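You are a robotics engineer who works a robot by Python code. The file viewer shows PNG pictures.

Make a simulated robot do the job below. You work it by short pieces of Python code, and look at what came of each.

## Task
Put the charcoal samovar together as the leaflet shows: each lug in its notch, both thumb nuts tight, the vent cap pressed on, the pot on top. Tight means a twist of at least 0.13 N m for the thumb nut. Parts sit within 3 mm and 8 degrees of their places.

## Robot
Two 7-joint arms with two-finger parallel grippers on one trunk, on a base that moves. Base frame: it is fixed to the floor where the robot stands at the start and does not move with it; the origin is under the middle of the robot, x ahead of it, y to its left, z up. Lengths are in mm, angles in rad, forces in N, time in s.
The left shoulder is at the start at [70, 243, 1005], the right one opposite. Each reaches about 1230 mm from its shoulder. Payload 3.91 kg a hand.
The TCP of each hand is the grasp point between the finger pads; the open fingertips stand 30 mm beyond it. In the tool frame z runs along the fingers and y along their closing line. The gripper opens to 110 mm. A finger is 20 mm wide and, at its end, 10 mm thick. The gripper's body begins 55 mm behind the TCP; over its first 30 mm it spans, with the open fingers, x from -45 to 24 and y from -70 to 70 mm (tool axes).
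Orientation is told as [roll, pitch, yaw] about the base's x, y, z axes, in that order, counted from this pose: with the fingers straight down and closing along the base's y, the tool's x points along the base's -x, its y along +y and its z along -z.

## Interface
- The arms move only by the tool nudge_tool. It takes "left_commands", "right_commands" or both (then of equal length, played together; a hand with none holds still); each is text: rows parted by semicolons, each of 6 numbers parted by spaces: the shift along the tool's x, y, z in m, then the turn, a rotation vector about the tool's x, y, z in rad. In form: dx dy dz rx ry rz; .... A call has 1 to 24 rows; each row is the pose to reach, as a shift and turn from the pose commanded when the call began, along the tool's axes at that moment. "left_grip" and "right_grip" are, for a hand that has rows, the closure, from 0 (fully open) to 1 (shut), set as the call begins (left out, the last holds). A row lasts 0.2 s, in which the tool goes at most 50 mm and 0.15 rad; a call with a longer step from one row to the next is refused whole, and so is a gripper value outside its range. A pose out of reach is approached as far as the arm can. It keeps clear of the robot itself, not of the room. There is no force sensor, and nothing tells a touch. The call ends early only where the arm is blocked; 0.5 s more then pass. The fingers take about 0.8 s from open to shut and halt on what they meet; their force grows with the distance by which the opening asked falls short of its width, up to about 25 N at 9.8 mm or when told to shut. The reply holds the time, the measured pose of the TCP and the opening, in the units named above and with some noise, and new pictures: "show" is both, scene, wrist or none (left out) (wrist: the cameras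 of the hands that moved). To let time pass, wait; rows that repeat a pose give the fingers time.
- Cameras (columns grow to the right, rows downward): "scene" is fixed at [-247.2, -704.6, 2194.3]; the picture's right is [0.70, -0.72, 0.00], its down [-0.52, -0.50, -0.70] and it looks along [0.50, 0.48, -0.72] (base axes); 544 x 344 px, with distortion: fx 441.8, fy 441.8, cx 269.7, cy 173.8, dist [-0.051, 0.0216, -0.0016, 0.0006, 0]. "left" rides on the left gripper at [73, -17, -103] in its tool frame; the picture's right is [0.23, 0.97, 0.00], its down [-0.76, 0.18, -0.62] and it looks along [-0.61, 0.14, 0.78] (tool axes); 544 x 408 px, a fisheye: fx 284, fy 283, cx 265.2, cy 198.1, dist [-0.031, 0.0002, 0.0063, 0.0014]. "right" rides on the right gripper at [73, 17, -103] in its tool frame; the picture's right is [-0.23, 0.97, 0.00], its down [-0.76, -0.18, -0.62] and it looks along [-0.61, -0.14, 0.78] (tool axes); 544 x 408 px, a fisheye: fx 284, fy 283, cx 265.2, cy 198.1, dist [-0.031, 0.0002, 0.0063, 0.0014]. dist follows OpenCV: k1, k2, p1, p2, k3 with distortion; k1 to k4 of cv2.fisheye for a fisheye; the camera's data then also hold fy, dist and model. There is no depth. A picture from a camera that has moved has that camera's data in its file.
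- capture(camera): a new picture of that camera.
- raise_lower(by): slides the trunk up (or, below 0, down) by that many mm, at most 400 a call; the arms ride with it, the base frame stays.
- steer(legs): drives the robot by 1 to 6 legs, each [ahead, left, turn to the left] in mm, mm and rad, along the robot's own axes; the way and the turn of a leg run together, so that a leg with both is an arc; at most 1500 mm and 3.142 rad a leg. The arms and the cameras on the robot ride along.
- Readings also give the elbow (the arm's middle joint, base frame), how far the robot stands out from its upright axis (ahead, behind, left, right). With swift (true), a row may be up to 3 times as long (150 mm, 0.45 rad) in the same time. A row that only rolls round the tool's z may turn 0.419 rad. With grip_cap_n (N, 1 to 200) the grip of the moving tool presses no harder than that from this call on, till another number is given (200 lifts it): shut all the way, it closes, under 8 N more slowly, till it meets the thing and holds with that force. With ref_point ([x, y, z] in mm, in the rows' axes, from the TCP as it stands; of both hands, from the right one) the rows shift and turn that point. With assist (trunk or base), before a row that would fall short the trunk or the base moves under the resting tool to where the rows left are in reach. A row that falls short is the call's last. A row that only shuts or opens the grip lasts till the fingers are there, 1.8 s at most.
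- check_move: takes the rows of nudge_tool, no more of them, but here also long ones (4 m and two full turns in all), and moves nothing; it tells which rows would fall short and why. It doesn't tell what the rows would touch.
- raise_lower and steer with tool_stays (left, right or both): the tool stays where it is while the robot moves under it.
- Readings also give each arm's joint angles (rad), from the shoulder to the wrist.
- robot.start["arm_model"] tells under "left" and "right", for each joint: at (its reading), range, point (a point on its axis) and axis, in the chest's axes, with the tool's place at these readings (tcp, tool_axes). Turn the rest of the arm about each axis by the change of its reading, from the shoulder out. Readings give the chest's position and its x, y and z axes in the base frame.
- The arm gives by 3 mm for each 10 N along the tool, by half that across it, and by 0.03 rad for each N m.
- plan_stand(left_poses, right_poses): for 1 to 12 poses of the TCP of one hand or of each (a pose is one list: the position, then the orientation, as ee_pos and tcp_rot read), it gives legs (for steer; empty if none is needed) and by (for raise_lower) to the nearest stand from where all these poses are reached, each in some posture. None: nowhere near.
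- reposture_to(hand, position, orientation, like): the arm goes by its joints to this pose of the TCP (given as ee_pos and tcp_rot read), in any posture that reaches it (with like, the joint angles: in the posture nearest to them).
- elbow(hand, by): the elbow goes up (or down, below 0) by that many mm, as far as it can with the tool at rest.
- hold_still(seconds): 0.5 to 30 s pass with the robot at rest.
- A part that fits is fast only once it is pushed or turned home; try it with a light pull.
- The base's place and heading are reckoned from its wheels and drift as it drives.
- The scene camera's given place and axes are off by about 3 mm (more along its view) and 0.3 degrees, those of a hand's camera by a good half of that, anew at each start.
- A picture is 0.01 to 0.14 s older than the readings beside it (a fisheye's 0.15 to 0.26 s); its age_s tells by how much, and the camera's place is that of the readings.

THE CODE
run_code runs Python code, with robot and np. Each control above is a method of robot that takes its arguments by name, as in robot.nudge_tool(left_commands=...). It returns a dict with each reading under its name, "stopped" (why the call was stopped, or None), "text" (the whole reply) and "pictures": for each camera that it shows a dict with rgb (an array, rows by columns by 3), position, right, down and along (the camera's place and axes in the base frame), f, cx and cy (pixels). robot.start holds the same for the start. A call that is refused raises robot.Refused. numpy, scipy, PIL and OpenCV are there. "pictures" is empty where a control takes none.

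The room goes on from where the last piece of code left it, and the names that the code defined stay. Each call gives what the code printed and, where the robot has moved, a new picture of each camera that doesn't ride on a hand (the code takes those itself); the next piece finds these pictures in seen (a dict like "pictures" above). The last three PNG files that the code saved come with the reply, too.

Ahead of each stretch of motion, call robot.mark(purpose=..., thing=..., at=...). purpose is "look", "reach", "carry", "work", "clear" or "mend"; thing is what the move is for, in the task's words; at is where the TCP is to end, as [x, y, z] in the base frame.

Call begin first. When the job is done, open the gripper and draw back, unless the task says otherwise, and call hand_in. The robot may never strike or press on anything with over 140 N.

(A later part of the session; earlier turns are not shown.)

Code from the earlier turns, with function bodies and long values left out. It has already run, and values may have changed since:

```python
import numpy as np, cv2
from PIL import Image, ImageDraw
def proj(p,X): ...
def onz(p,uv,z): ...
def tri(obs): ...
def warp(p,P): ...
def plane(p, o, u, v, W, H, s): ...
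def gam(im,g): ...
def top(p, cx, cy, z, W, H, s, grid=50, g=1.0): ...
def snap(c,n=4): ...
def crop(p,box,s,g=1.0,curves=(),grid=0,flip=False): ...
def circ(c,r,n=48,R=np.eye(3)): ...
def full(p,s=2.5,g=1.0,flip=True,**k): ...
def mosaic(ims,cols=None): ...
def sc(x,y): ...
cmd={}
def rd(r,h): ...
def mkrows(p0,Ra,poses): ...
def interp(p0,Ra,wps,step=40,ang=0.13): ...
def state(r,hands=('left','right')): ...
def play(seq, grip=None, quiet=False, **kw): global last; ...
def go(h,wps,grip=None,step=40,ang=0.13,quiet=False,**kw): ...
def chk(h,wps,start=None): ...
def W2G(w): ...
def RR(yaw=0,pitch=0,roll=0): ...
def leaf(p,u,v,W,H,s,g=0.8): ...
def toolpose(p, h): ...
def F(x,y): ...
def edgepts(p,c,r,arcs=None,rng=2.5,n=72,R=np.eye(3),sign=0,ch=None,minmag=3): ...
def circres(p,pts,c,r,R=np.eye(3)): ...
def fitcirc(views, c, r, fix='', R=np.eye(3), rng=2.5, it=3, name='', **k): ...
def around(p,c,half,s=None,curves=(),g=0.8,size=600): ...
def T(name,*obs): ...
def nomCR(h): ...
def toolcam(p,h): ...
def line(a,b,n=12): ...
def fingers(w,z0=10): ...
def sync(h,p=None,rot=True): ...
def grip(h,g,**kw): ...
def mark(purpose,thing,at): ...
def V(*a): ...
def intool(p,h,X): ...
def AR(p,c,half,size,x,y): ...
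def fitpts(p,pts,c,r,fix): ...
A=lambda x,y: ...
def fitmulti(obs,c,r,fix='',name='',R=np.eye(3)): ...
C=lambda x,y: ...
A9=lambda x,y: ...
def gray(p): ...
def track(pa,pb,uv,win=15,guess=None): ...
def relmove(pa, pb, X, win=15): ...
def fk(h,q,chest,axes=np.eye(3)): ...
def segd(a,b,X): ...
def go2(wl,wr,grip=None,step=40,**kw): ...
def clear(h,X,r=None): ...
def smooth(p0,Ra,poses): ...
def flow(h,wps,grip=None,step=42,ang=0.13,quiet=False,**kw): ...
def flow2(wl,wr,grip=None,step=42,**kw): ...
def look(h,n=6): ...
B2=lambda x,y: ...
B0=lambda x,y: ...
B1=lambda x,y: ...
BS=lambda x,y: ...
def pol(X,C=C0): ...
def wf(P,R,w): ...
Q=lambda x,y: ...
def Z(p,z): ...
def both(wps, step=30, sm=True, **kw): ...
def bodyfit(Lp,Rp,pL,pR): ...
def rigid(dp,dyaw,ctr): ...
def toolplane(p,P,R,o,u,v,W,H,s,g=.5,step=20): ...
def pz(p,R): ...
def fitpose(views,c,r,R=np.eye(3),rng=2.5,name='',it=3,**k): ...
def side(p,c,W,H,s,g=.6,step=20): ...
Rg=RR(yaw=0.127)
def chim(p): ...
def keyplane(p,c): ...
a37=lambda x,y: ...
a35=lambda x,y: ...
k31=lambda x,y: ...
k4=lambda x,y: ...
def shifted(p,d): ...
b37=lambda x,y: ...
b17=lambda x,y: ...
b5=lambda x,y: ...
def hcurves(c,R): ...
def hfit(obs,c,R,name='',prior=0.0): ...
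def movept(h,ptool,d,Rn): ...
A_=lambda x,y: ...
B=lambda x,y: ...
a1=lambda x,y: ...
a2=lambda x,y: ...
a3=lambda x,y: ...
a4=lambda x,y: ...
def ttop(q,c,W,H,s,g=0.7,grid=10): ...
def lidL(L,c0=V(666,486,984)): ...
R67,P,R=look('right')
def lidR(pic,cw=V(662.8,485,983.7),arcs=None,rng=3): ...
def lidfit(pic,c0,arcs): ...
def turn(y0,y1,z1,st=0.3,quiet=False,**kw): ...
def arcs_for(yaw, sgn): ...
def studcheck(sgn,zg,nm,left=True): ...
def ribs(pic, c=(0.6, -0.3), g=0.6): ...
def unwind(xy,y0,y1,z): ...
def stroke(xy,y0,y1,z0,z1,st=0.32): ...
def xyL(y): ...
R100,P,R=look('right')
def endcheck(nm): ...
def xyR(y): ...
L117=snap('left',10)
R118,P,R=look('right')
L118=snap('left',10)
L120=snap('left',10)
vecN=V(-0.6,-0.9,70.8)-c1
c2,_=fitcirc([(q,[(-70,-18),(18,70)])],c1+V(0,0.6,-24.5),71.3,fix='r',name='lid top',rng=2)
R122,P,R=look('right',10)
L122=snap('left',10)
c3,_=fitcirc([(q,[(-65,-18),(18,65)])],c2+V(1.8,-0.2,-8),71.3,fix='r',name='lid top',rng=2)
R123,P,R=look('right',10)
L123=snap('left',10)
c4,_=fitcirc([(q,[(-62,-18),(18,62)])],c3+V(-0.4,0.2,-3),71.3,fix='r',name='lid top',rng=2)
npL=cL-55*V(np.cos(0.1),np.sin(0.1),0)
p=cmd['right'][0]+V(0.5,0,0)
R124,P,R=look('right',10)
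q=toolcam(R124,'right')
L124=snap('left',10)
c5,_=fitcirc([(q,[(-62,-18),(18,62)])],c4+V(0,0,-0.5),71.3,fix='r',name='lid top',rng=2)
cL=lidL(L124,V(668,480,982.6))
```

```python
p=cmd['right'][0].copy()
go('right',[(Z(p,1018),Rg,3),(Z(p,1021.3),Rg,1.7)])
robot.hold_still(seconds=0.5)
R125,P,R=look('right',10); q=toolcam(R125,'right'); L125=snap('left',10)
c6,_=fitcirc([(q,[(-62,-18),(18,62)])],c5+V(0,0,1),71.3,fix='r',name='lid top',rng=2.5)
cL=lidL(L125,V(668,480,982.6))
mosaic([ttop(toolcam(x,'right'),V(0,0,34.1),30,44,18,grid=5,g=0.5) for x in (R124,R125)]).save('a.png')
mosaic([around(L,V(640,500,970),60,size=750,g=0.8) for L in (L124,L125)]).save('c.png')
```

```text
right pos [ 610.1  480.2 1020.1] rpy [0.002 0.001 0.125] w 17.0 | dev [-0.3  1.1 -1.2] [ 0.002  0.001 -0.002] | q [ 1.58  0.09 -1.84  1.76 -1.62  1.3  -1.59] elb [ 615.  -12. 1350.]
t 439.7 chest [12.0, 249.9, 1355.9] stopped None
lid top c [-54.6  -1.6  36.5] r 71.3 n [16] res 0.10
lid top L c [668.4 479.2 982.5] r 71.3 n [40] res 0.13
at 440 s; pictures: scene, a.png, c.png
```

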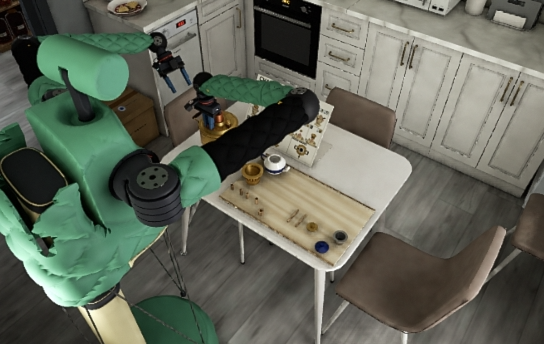

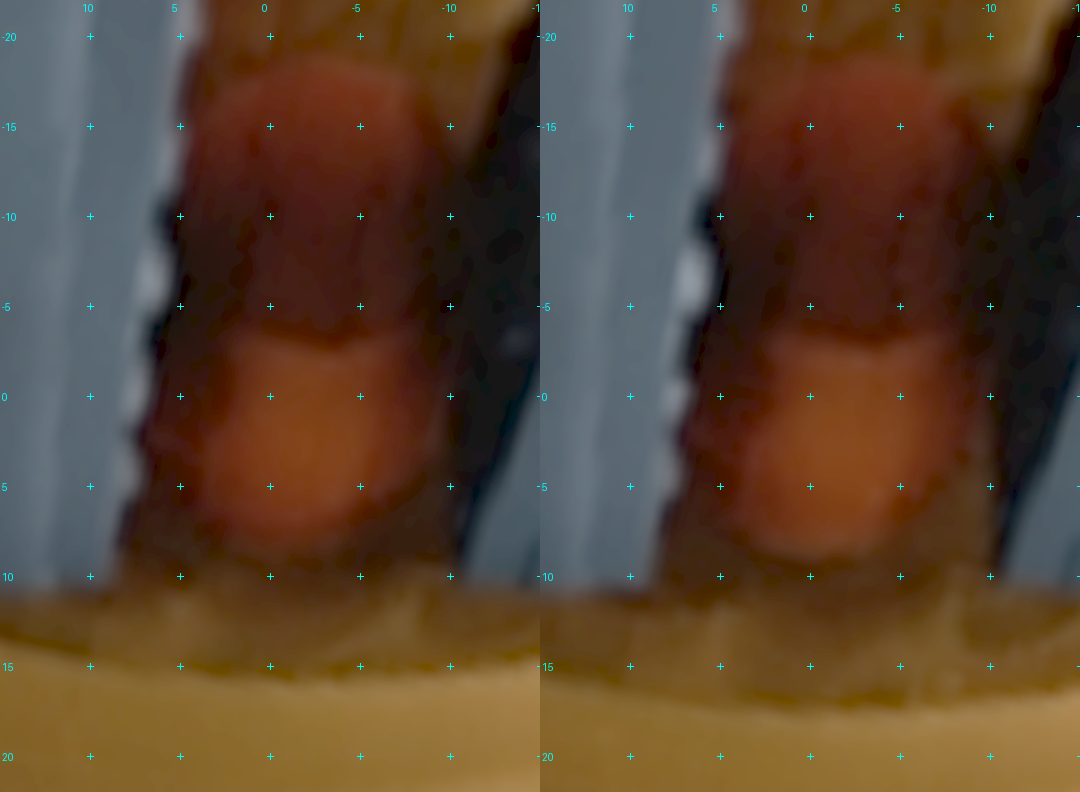

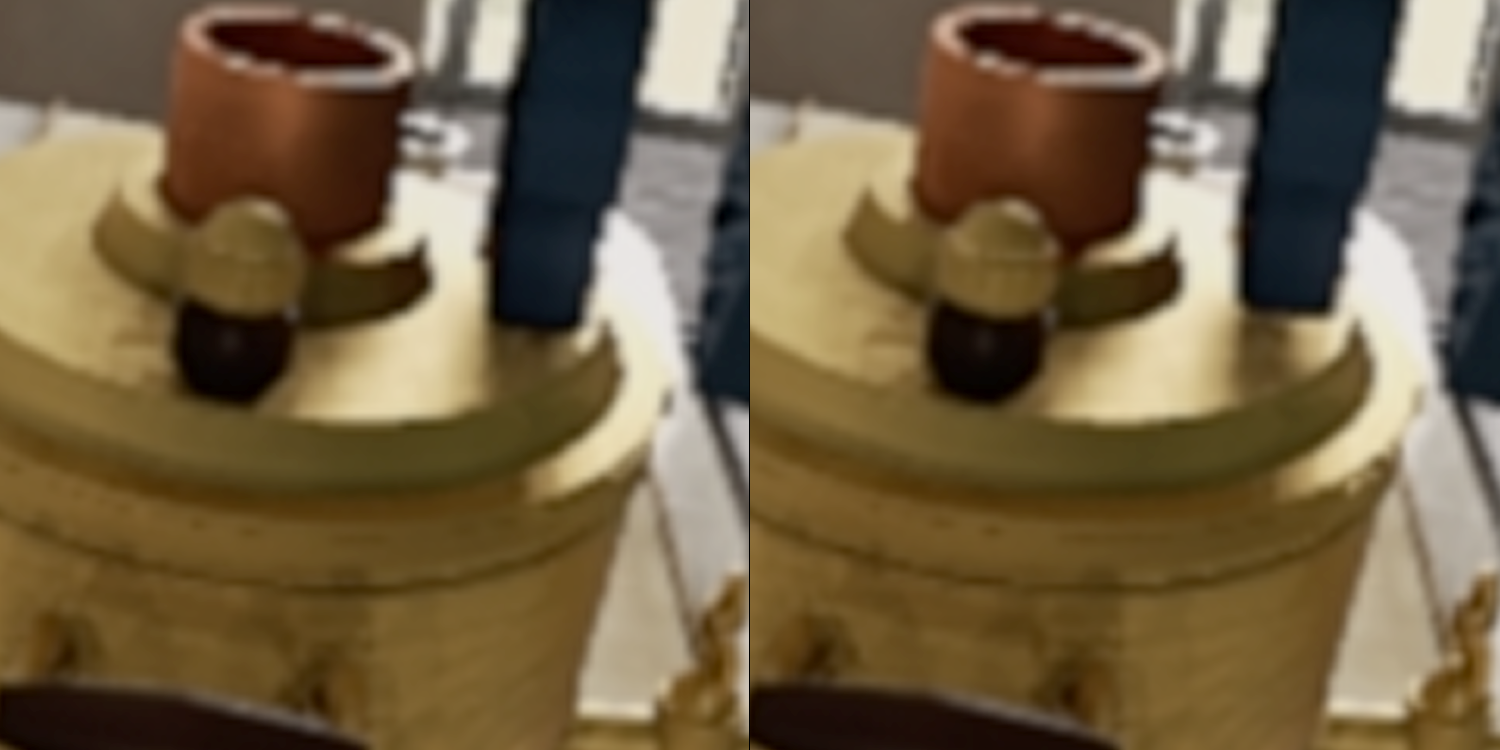

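```python
p=cmd['right'][0].copy()
res=[]
go('right',[(Z(p,1013),Rg,3)],quiet=True)
for z in (1010,1007.5):
    go('right',[(Z(p,z),Rg,1.5)])
    robot.hold_still(seconds=0.5)
    Rp=snap('right',8); q=toolcam(Rp,'right')
    c6,_=fitcirc([(q,[(-62,-18),(18,62)])],V(-55.1,-2.1,33),71.3,fix='r',name='lid top %g'%z,rng=2.5)
    res.append(Rp)
    if c6[2]<32.9: break
L126=snap('left',10); R126=res[-1]
mosaic([ttop(toolcam(x,'right'),V(0,0,34.1),30,44,18,grid=5,g=0.5) for x in [R124]+res]).save('a.png')
mosaic([around(L,V(663,500,930),100,size=750,g=0.8) for L in (L124,L126)]).save('c.png')
```

```text
right pos [ 611.1  480.3 1017.5] rpy [-0.001 -0.002  0.123] w 17.0 | dev [0.7 1.2 7.5] [-0.001 -0.002 -0.004] | q [ 1.58  0.09 -1.84  1.75 -1.62  1.3  -1.59] elb [ 614.   -7. 1348.]
t 441.5 chest [10.0, 248.9, 1355.4] stopped None
lid top 1010 c [-54.7  -1.9  33.6] r 71.3 n [17] res 0.10
right pos [ 611.1  480.4 1017.5] rpy [-0.001 -0.002  0.123] w 17.0 | dev [ 0.7  1.3 10. ] [-0.001 -0.002 -0.004] | q [ 1.57  0.09 -1.84  1.75 -1.62  1.3  -1.59] elb [ 613.   -7. 1347.]
t 442.5 chest [9.6, 248.6, 1355.4] stopped None
lid top 1007.5 c [-54.7  -1.8  33.6] r 71.3 n [17] res 0.11
at 443 s; pictures: scene, a.png, c.png
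```

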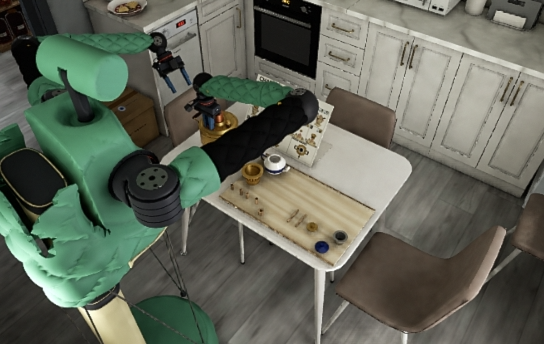

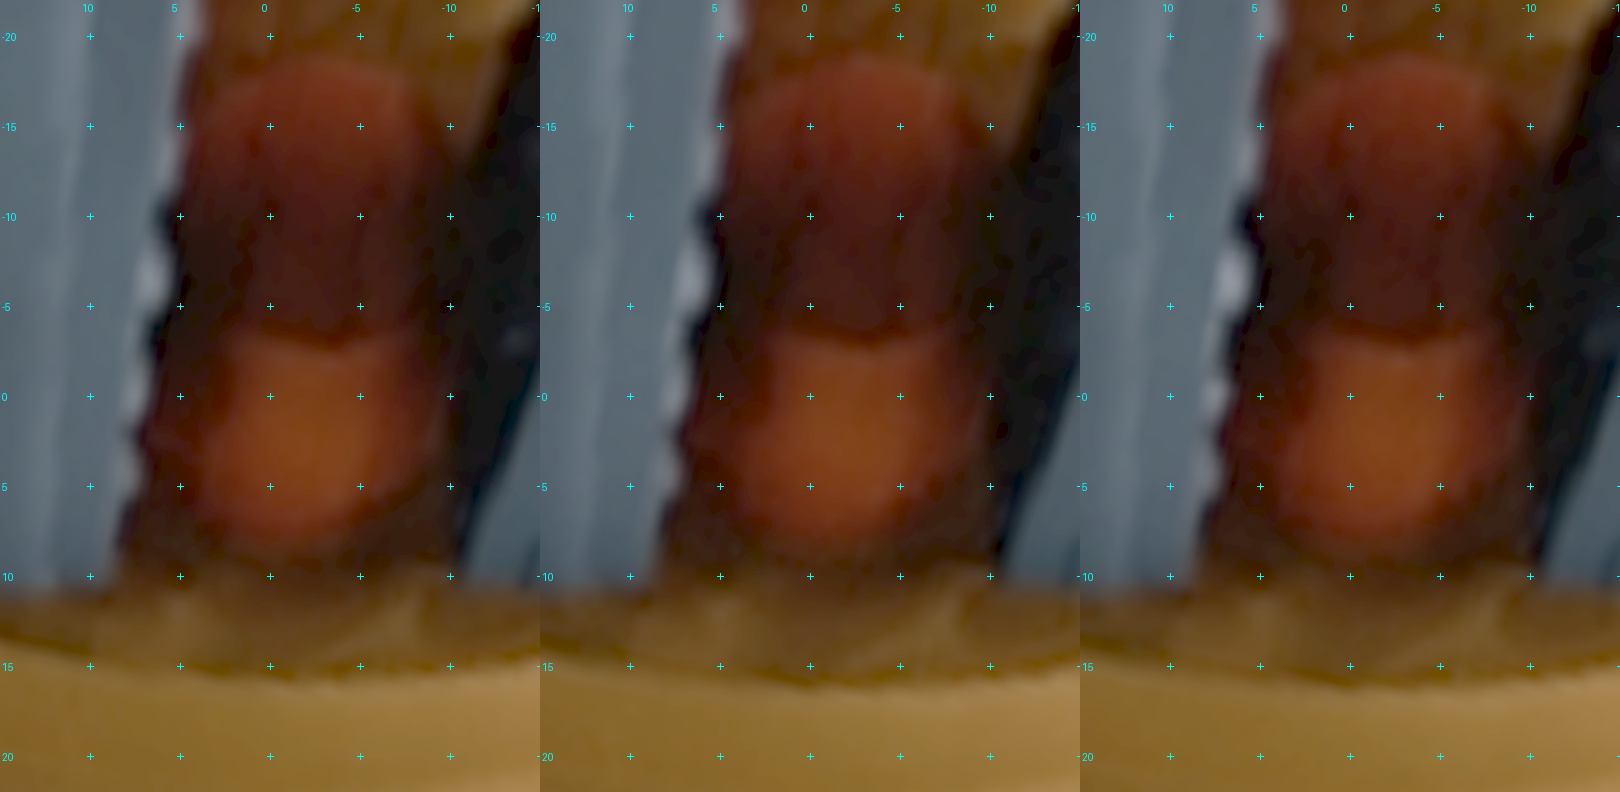

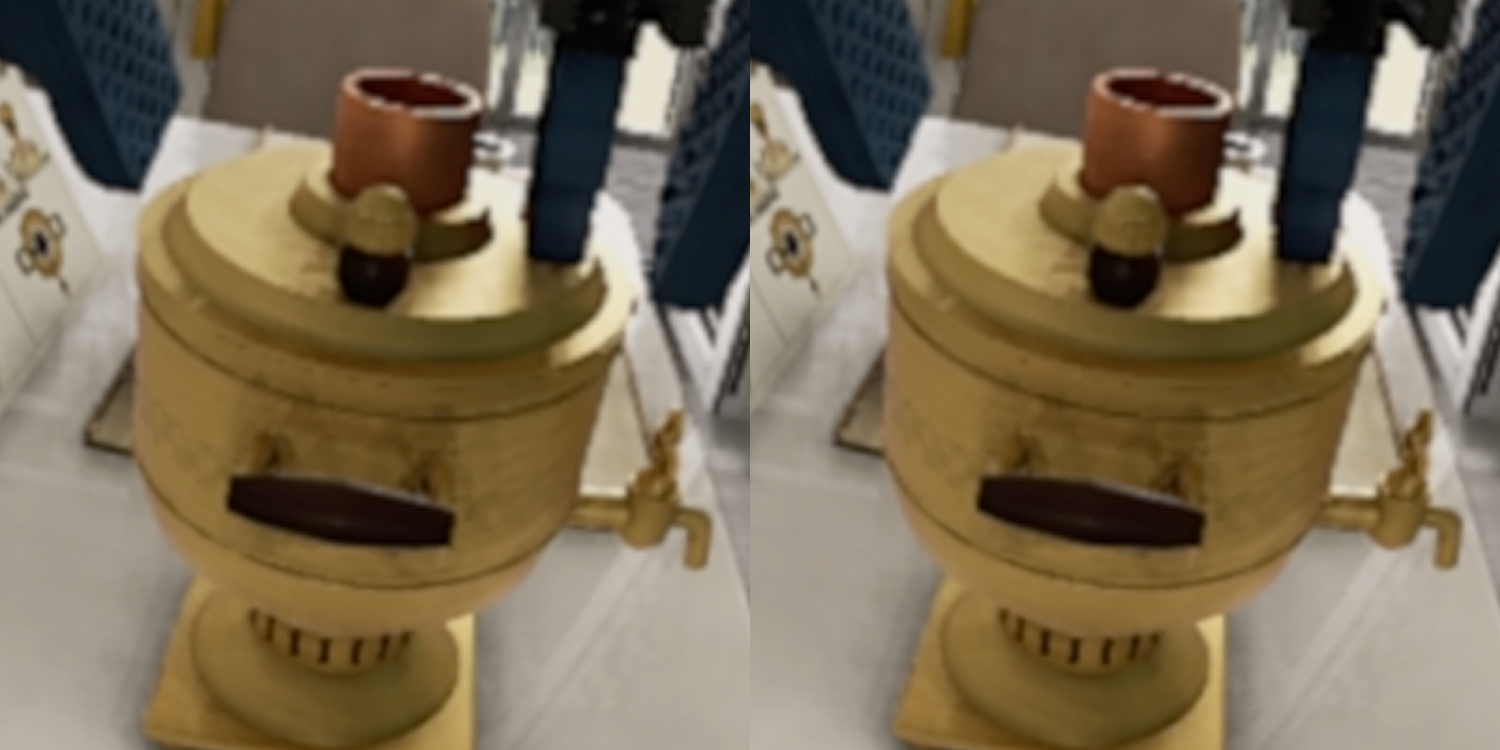

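```python
p=cmd['right'][0].copy()
res=[]
go('right',[(Z(p,1018.3),Rg,3)],quiet=True)
for z in (1019.6,1020.8):
    go('right',[(Z(p,z),Rg,0.7)])
    robot.hold_still(seconds=0.5)
    Rp=snap('right',10); q=toolcam(Rp,'right'); Lp=snap('left',10)
    c6,_=fitcirc([(q,[(-62,-18),(18,62)])],V(-55.1,-2.1,34.5),71.3,fix='r',name='lid top %g'%z,rng=2.5)
    lidL(Lp,V(668,480,982.6))
    res.append((Rp,Lp))
    if c6[2]>35.0: break
mosaic([ttop(toolcam(x,'right'),V(0,0,34.1),30,44,18,grid=5,g=0.5) for x in [R126]+[r[0] for r in res]]).save('a.png')
mosaic([around(L,V(620,500,975),45,size=600,g=0.8) for L in [L126]+[r[1] for r in res]]).save('c.png')
```

```text
right pos [ 610.7  480.2 1019.7] rpy [0.001 0.002 0.123] w 17.0 | dev [0.3 1.1 0.1] [ 0.001  0.002 -0.004] | q [ 1.58  0.09 -1.84  1.75 -1.62  1.3  -1.59] elb [ 615.  -11. 1349.]
t 445.8 chest [10.5, 250.0, 1355.9] stopped None
lid top 1019.6 c [-54.6  -1.9  34.7] r 71.3 n [17] res 0.12
lid top L c [668.6 478.7 982.2] r 71.3 n [38] res 0.15
right pos [ 610.7  479.7 1019.2] rpy [0.001 0.    0.123] w 17.0 | dev [ 0.3  0.6 -1.6] [ 0.001  0.    -0.004] | q [ 1.58  0.09 -1.84  1.76 -1.62  1.3  -1.59] elb [ 614.   -8. 1353.]
t 447.1 chest [10.7, 250.1, 1355.9] stopped None
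lid top 1020.8 c [-55.   -1.5  35.5] r 71.3 n [17] res 0.03
lid top L c [668.7 478.6 982.2] r 71.3 n [40] res 0.11
at 448 s; pictures: scene, a.png, c.png
```

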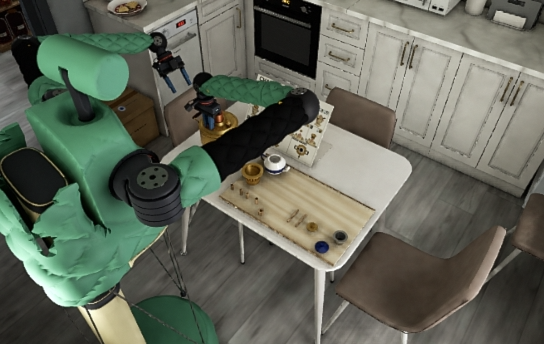

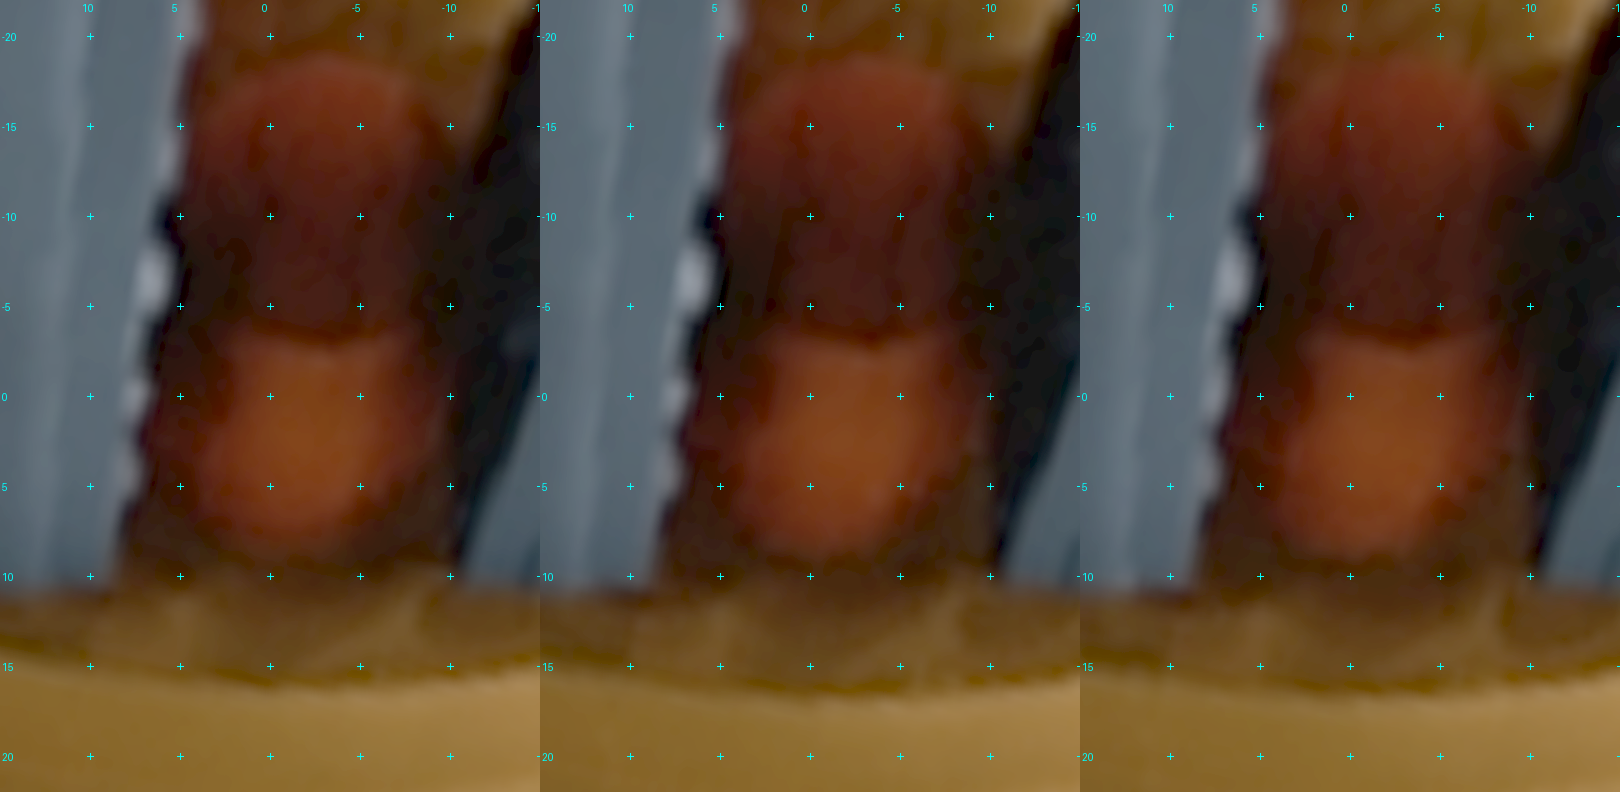

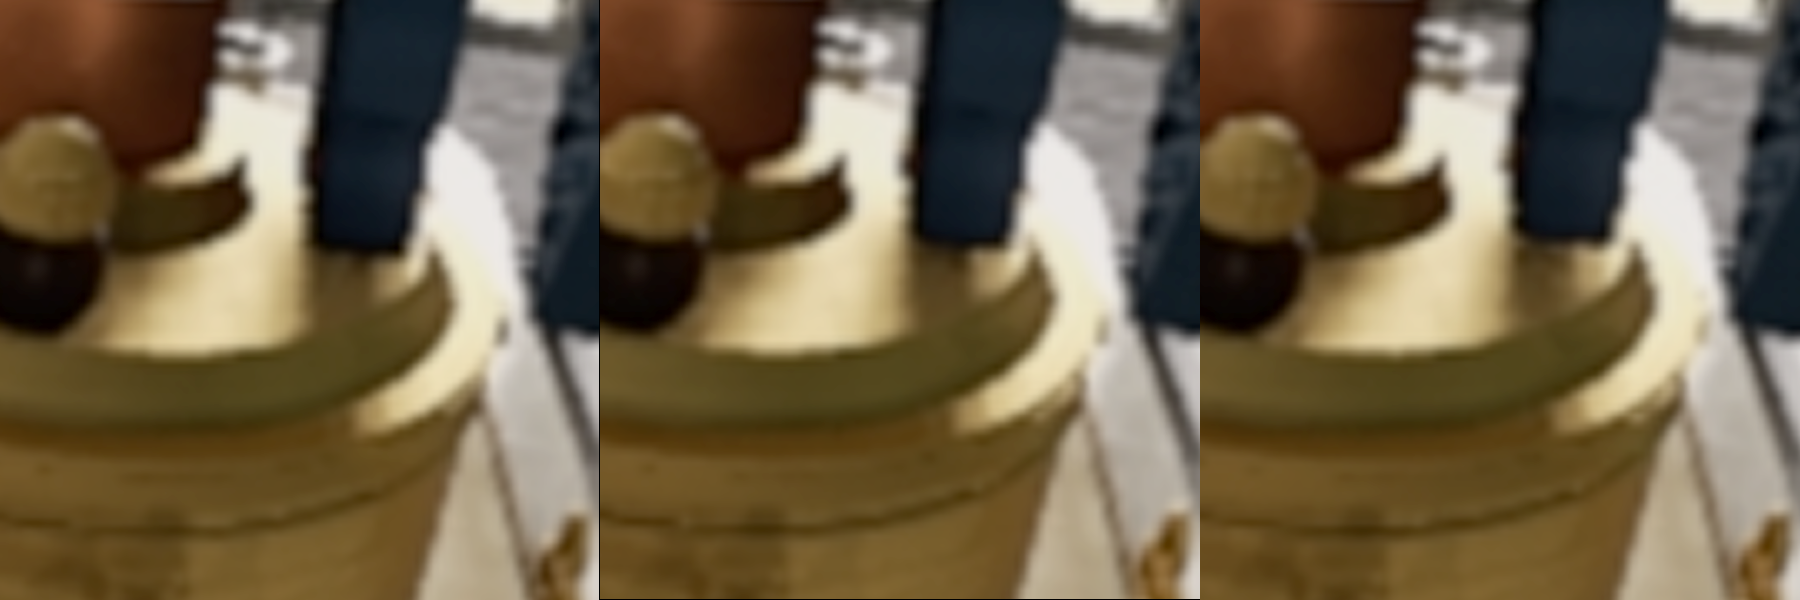

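```python
L127,PL,RL=look('left',6)
R127,PR,RRr=look('right',6)
print(PR,PL)
print(fitcirc([(toolcam(R127,'right'),[(-62,-18),(18,62)])],V(-55.1,-2.1,35),71.3,fix='r'))
full(L127,s=2).save('a.png'); full(R127,s=2).save('b.png')
side(L127,V(610,479,1000),80,70,12,step=10).save('c.png')
```

```text
[ 610.53185115  478.89321712 1019.96874395] [ 638.9344879   696.75577538 1097.27955845]
 c [-55.   -1.5  35.5] r 71.3 n [17] res 0.07
(array([-55.00267517,  -1.46683226,  35.49190958]), np.float64(71.3))
at 448 s; pictures: a.png, b.png, c.png
```

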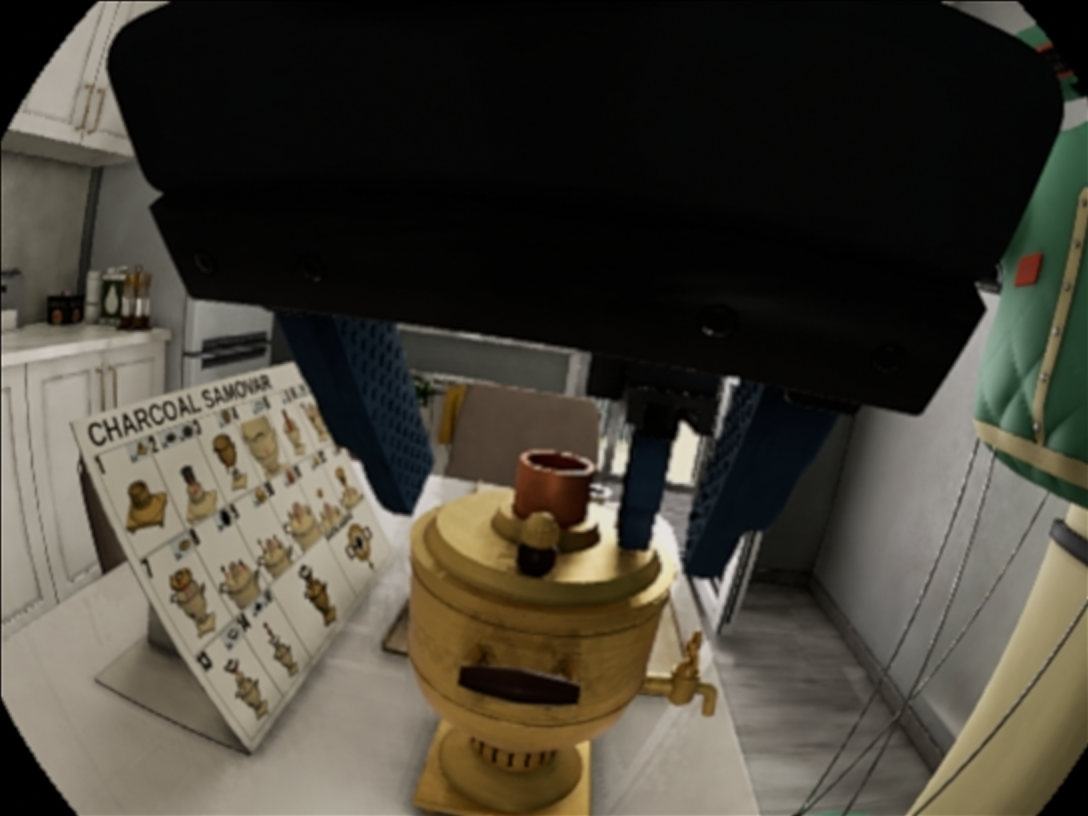

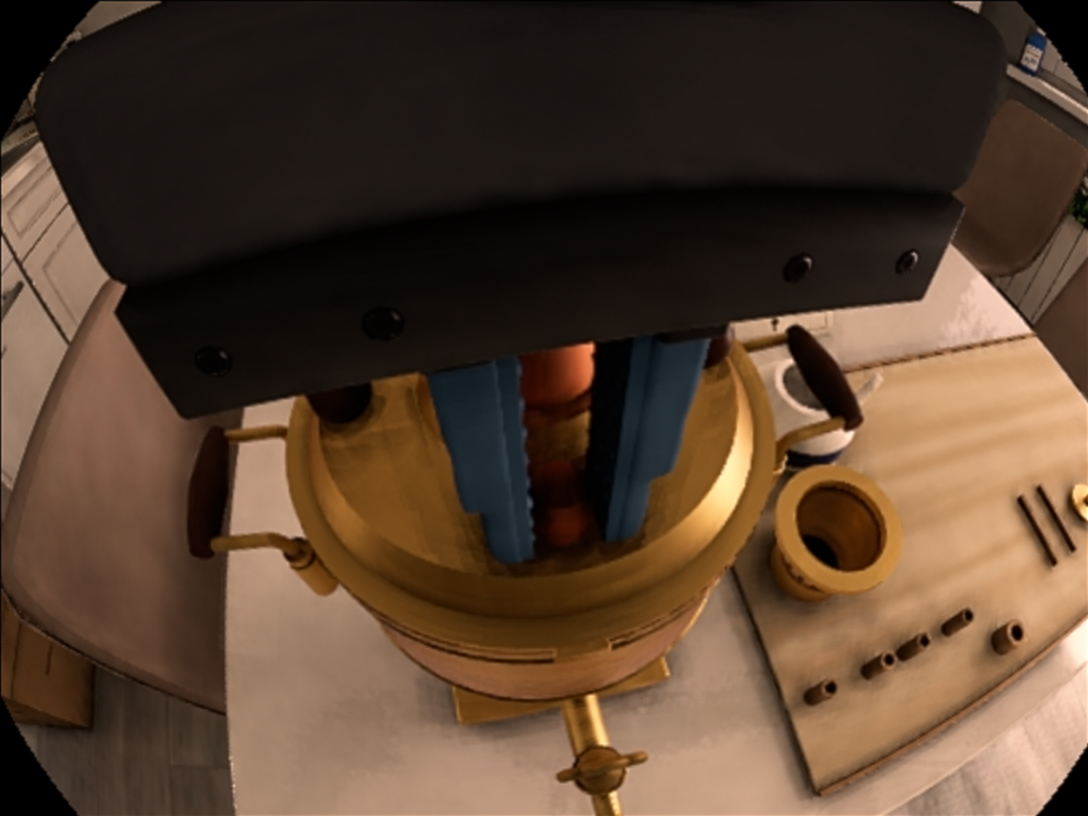

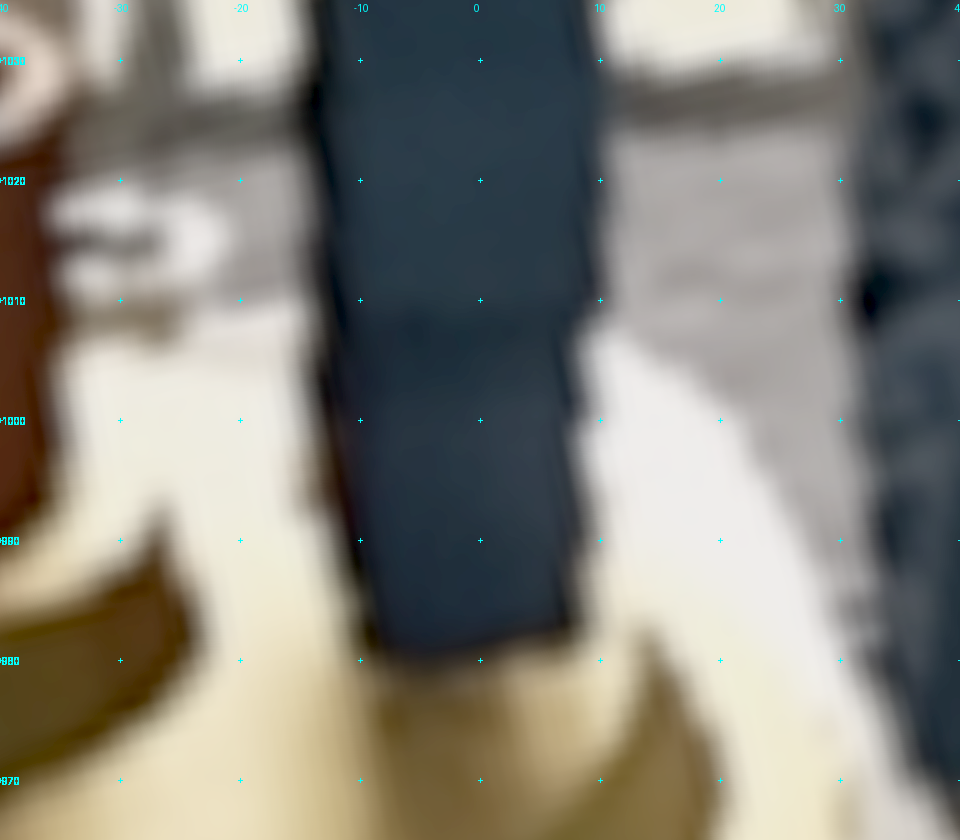

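```python
p0=cmd['right'][0].copy()
mark('work','vent cap',Z(p0,1010))
play({'right':[(Z(p0,z),Rg) for z in (1018,1015,1012,1010,1010,1010)]})
R128,PR,RRr=look('right',6)
print(PR, fitcirc([(toolcam(R128,'right'),[(-62,-18),(18,62)])],V(-55.1,-2.1,34),71.3,fix='r'))
play({'right':[(Z(p0,z),Rg) for z in (1014,1018)]})
mark('clear','vent cap',Z(p0,1045))
play({'right':[(Z(p0,z),Rg) for z in (1018,1018,1019,1030,1045)]},{'right':W2G(45)})
robot.hold_still(seconds=0.5)
L129,PL,RL=look('left',8)
R129,PR,RRr=look('right',8)
print(PR)
side(L129,V(610,479,1000),80,70,12,step=10).save('c.png')
full(R129,s=2).save('b.png')
```

```text
right pos [ 610.8  480.6 1018.5] rpy [0.    0.    0.123] w 17.0 | dev [0.4 1.5 8.5] [ 0.     0.    -0.004] | q [ 1.57  0.09 -1.84  1.74 -1.62  1.3  -1.59] elb [ 616.   -6. 1351.]
t 448.8 chest [10.6, 247.9, 1355.3] stopped None
 c [-54.7  -1.8  33.7] r 71.3 n [17] res 0.10
[ 612.39453815  479.90885817 1018.14063288] (array([-54.73646956,  -1.81766412,  33.65093403]), np.float64(71.3))
right pos [ 610.8  480.6 1018.6] rpy [0.001 0.    0.123] w 17.0 | dev [0.4 1.5 0.6] [ 0.001  0.    -0.004] | q [ 1.58  0.09 -1.84  1.75 -1.62  1.3  -1.59] elb [ 611.  -10. 1349.]
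t 449.7 chest [12.5, 249.8, 1355.0] stopped None
right pos [ 610.6  480.4 1044.4] rpy [0.001 0.    0.123] w 44.7 | dev [ 0.2  1.3 -0.6] [ 0.001  0.    -0.004] | q [ 1.6   0.09 -1.82  1.77 -1.6   1.32 -1.59] elb [ 614.  -11. 1363.]
t 451.5 chest [12.1, 249.6, 1355.2] stopped None
[ 611.28166348  479.50228067 1043.56784319]
at 452 s; pictures: scene, c.png, b.png
```

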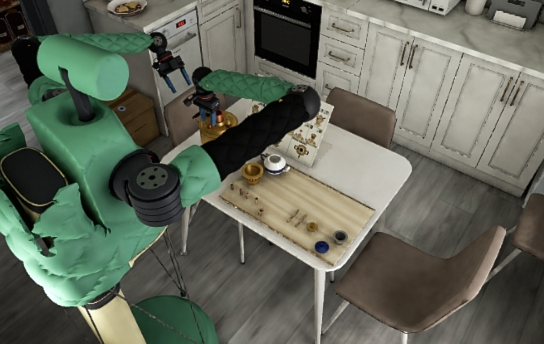

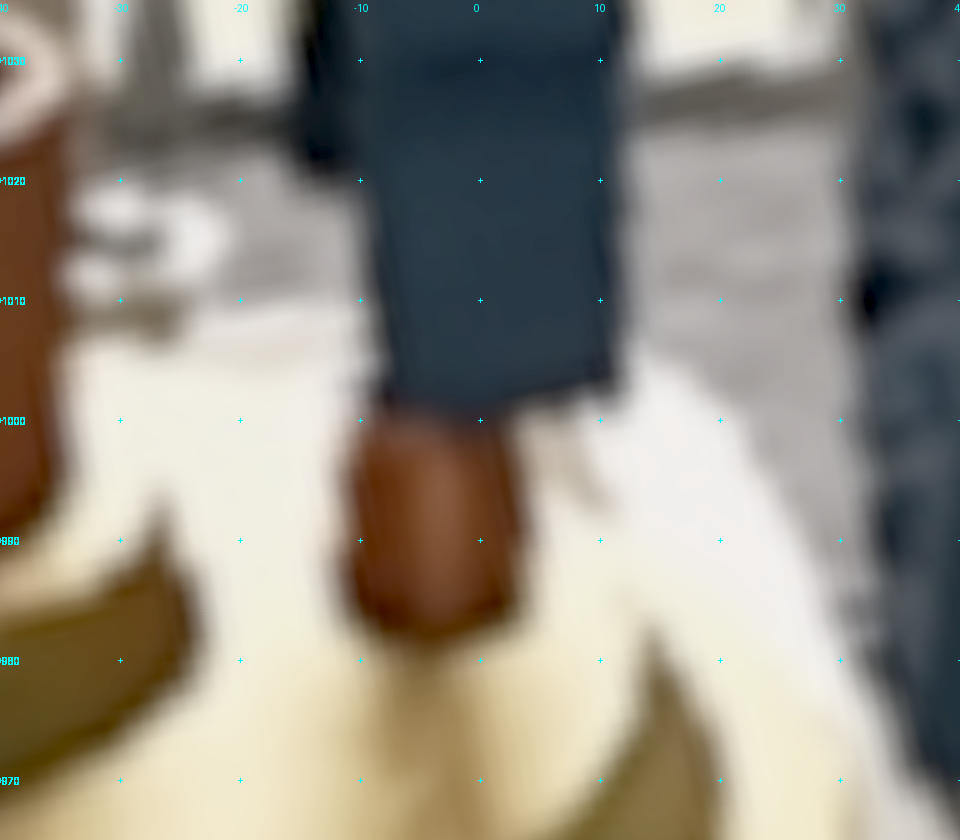

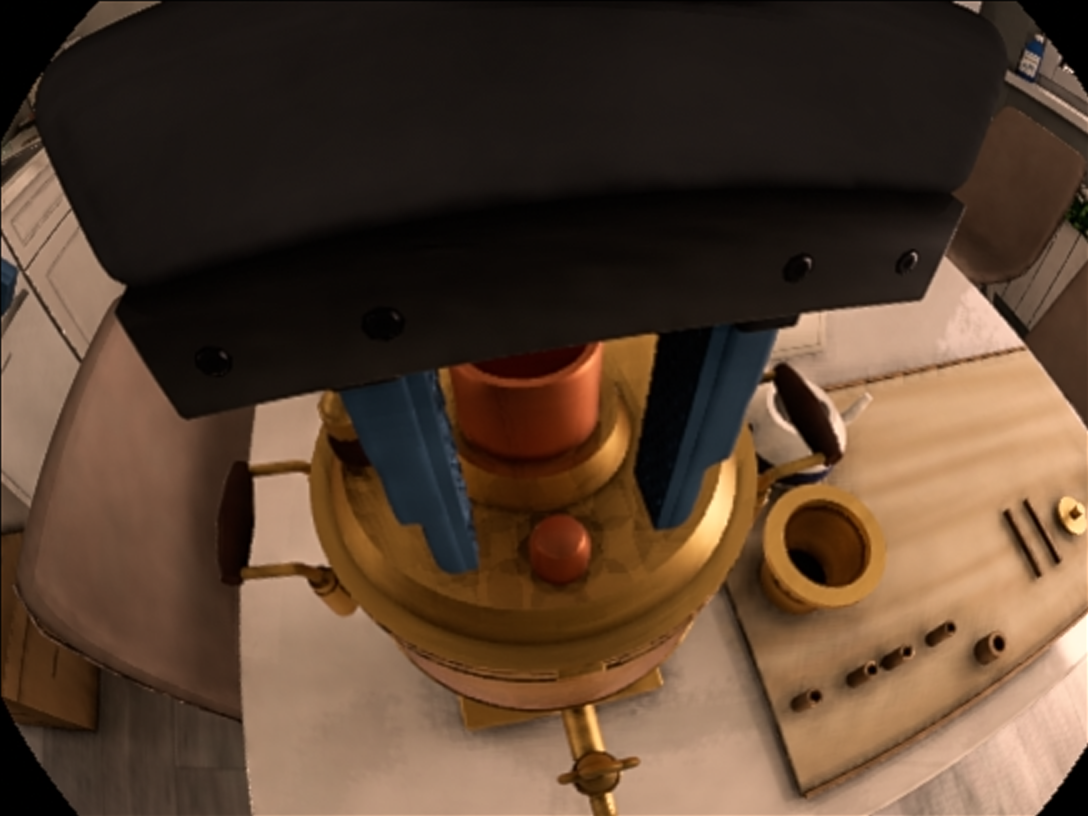

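```python
ims=[side(p,V(606,479,992),44,44,14,g=1.0,step=10) for p in (L117,L118,L120,L129)]
W=sum(i.width for i in ims[:2]); H=ims[0].height*2
m=Image.new('RGB',(W,H))
for k,i in enumerate(ims): m.paste(i,((k%2)*i.width,(k//2)*i.height))
m.save('a.png')
q=toolcam(R129,'right')
print(fitcirc([(q,[(-62,-18),(18,62)])],V(-55.1,-2.1,59),71.3,fix='r'))
uv=proj(q,V(0,-1,52)); print(uv)
im=Image.fromarray(gam(R129['rgb'],0.7)); 
u,v=np.round(np.ravel(uv)).astype(int)
im.crop((u-40,v-40,u+40,v+40)).rotate(180).resize((960,960),Image.BICUBIC).save('b.png')
```

```text
c [-54.5  -1.8  61. ] r 71.3 n [16] res 0.10
(array([-54.50635654,  -1.79953884,  60.9734852 ]), np.float64(71.3))
[263.34035574 135.29493088]
at 452 s; pictures: a.png, b.png
```

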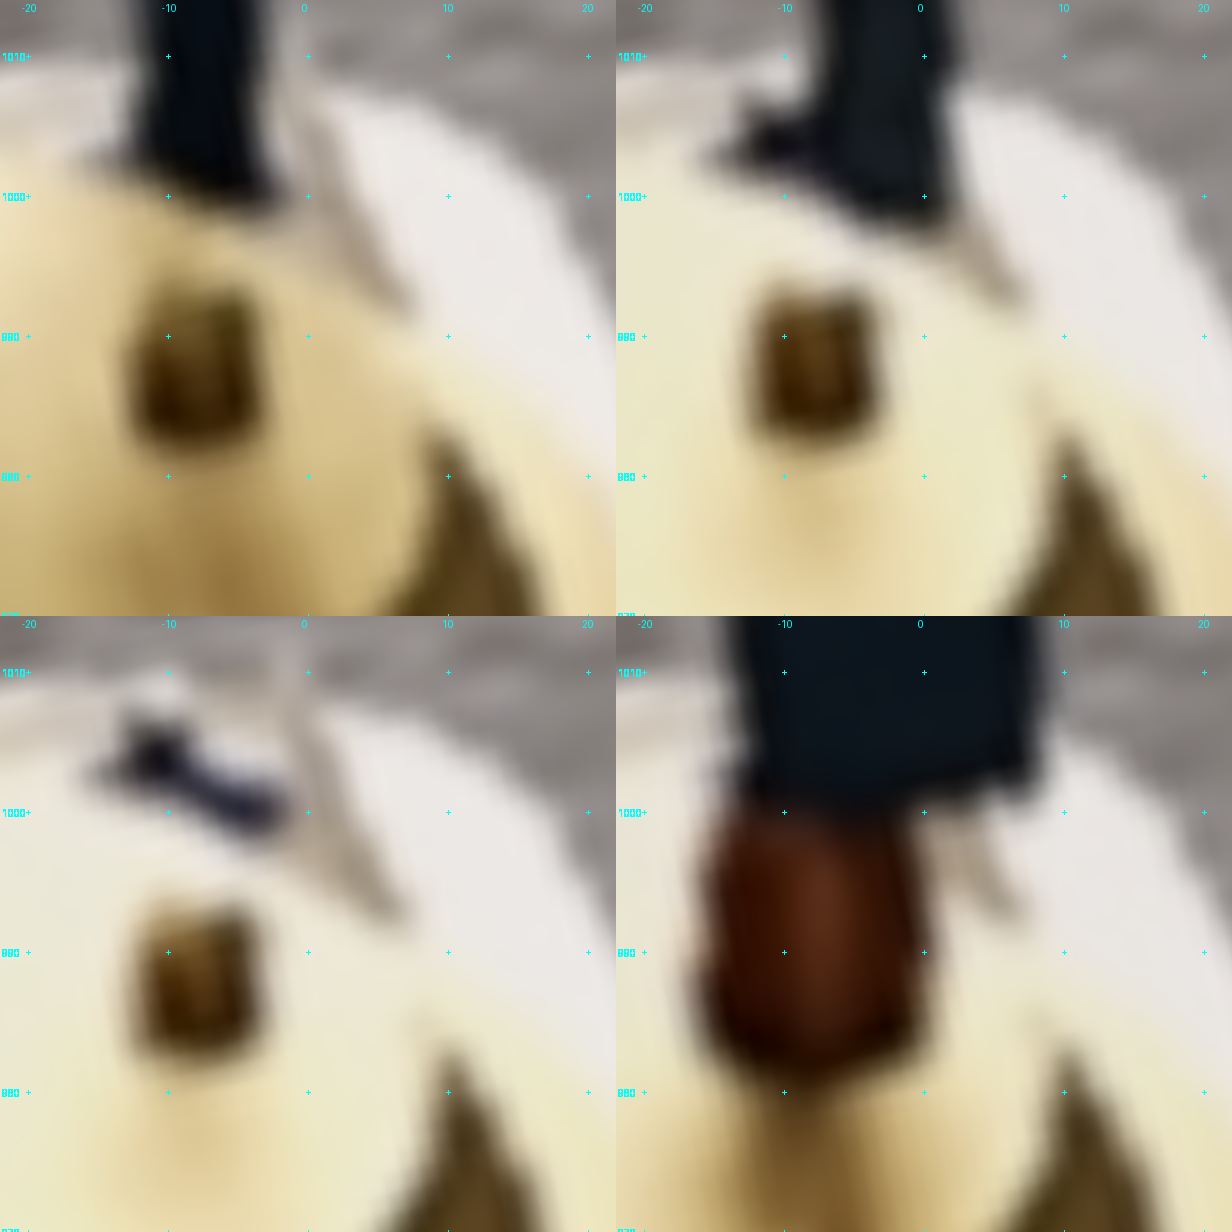

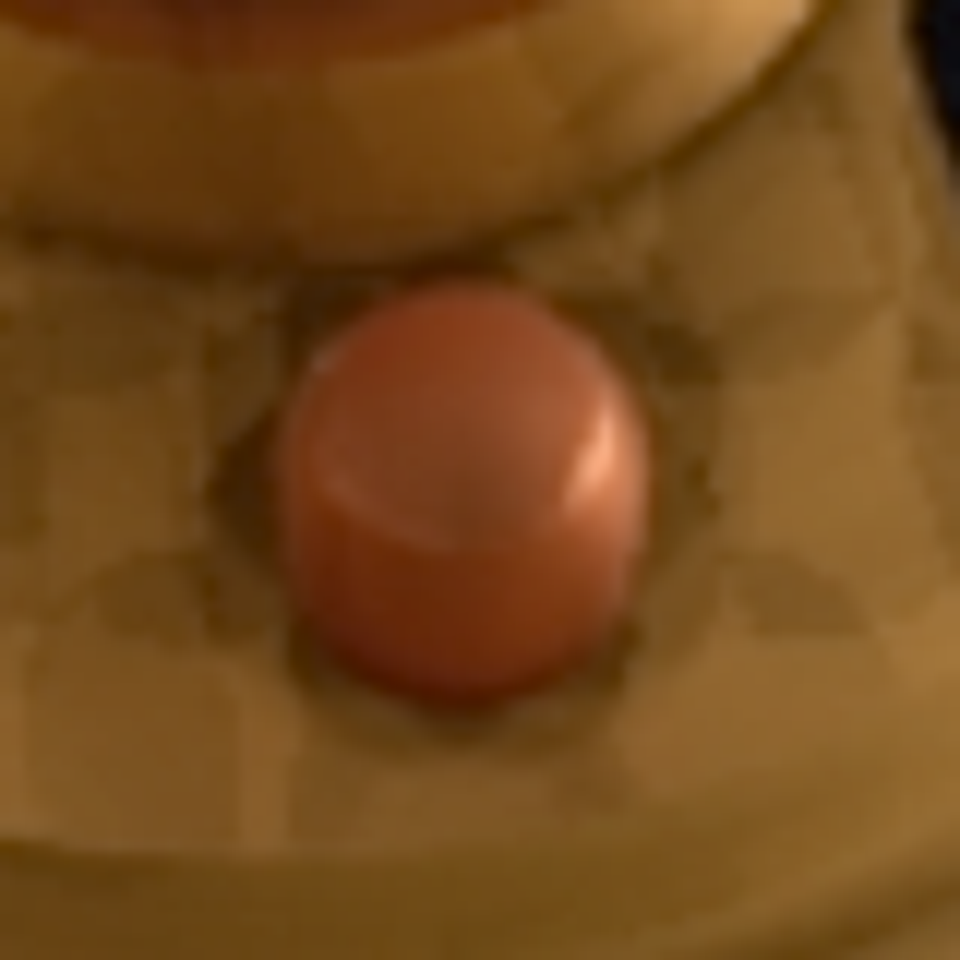

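```python
mark('work','vent cap',Z(p0,1022.5))
play({'right':[(Z(p0,z),Rg) for z in (1043,1040,1037,1034,1031,1028,1025,1022.5,1022.5)]},{'right':1.0})
R130,PR,RRr=look('right',6); L130,_,_=look('left',6)
print(PR, fitcirc([(toolcam(R130,'right'),[(-62,-18),(18,62)])],V(-54.5,-1.8,47),71.3,fix='r'))
side(L130,V(606,479,992),44,44,14,g=1.0,step=10).save('a.png')
ims=[around(R118,V(650,-74,770),45),around(R100,V(650,-74,770),45),around(R67,V(650,-74,770),45)]
m=Image.new('RGB',(sum(i.width for i in ims),ims[0].height)); x=0
for i in ims: m.paste(i,(x,0)); x+=i.width
m.save('b.png')
for p in (R118,R100,R67): print(p['position'])
```

```text
right pos [ 610.3  479.2 1036.1] rpy [ 0.004 -0.005  0.125] w 0.0 | dev [-0.1  0.1 13.6] [ 0.005 -0.004 -0.002] | q [ 1.59  0.09 -1.83  1.76 -1.61  1.31 -1.59] elb [ 612.  -11. 1357.]
t 453.9 chest [8.2, 247.3, 1355.3] stopped None
 c [-54.4  -0.4  51.4] r 71.3 n [16] res 0.09
[ 611.70558983  478.43201838 1034.72906316] (array([-54.42019426,  -0.44552896,  51.41602285]), np.float64(71.3))
[512.5 -89.6 918.3]
[509.4 -47.  917.9]
[506.4   2.1 928.3]
at 454 s; pictures: scene, a.png, b.png
```

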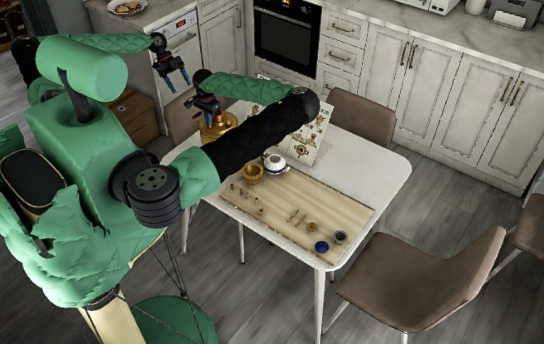

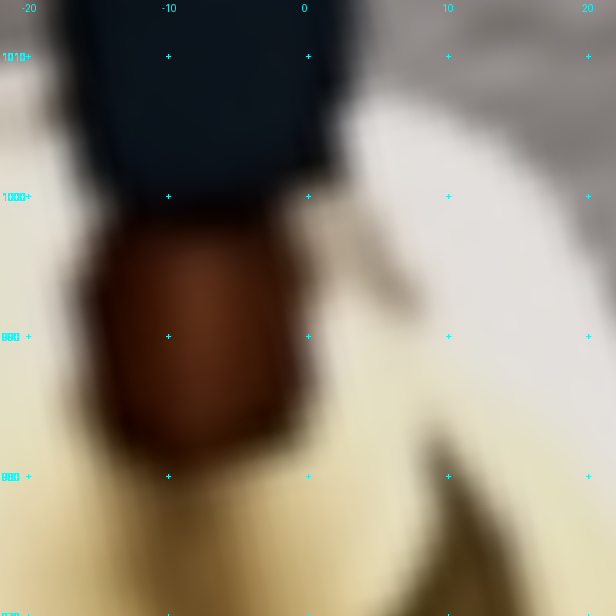

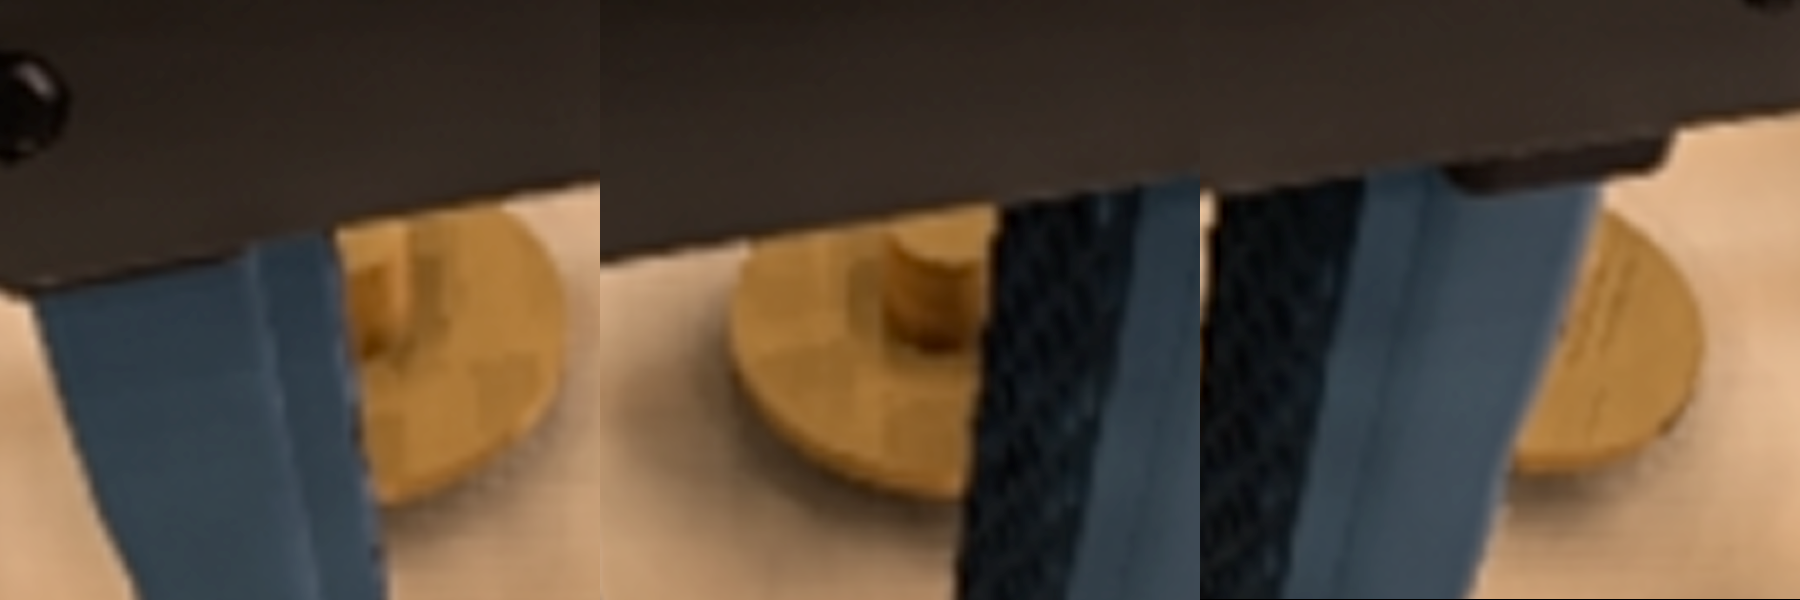

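```python
mark('clear','vent cap',Z(p0,1065))
play({'right':[(Z(p0,z),Rg) for z in (1030,1042,1062)]},quiet=True)
L131,_,_=look('left',6)
mark('reach','damper cap',V(650,-74,830))
flow('right',[(V(606,440,1085),Rg),(V(600,330,1075),Rg),(V(600,170,1000),Rg),(V(645,-50,870),Rg),(V(650,-74,830),Rg)],grip=W2G(50))
robot.hold_still(seconds=0.5)
R131,PR,RRr=look('right',8); L132,_,_=look('left',8)
print(PR)
ims=[side(p,V(606,479,992),44,44,12,g=1.0,step=10) for p in (L129,L132)]
m=Image.new('RGB',(sum(i.width for i in ims),ims[0].height)); x=0
for i in ims: m.paste(i,(x,0)); x+=i.width
m.save('a.png')
full(R131,s=2).save('b.png')
around(R131,V(650,-74,772),40,size=900).save('c.png')
```

```text
right pos [650.4 -72.4 828.6] rpy [-0.001  0.003  0.123] w 49.9 | dev [ 0.4  1.6 -1.4] [-0.001  0.003 -0.004] | q [ 1.45  0.95 -2.11  1.9  -1.89  1.   -2.2 ] elb [ 409. -418. 1300.]
t 459.4 chest [10.6, 244.3, 1362.2] stopped None
[650.58380056 -73.75689459 828.60229555]
at 460 s; pictures: scene, a.png, b.png, c.png
```

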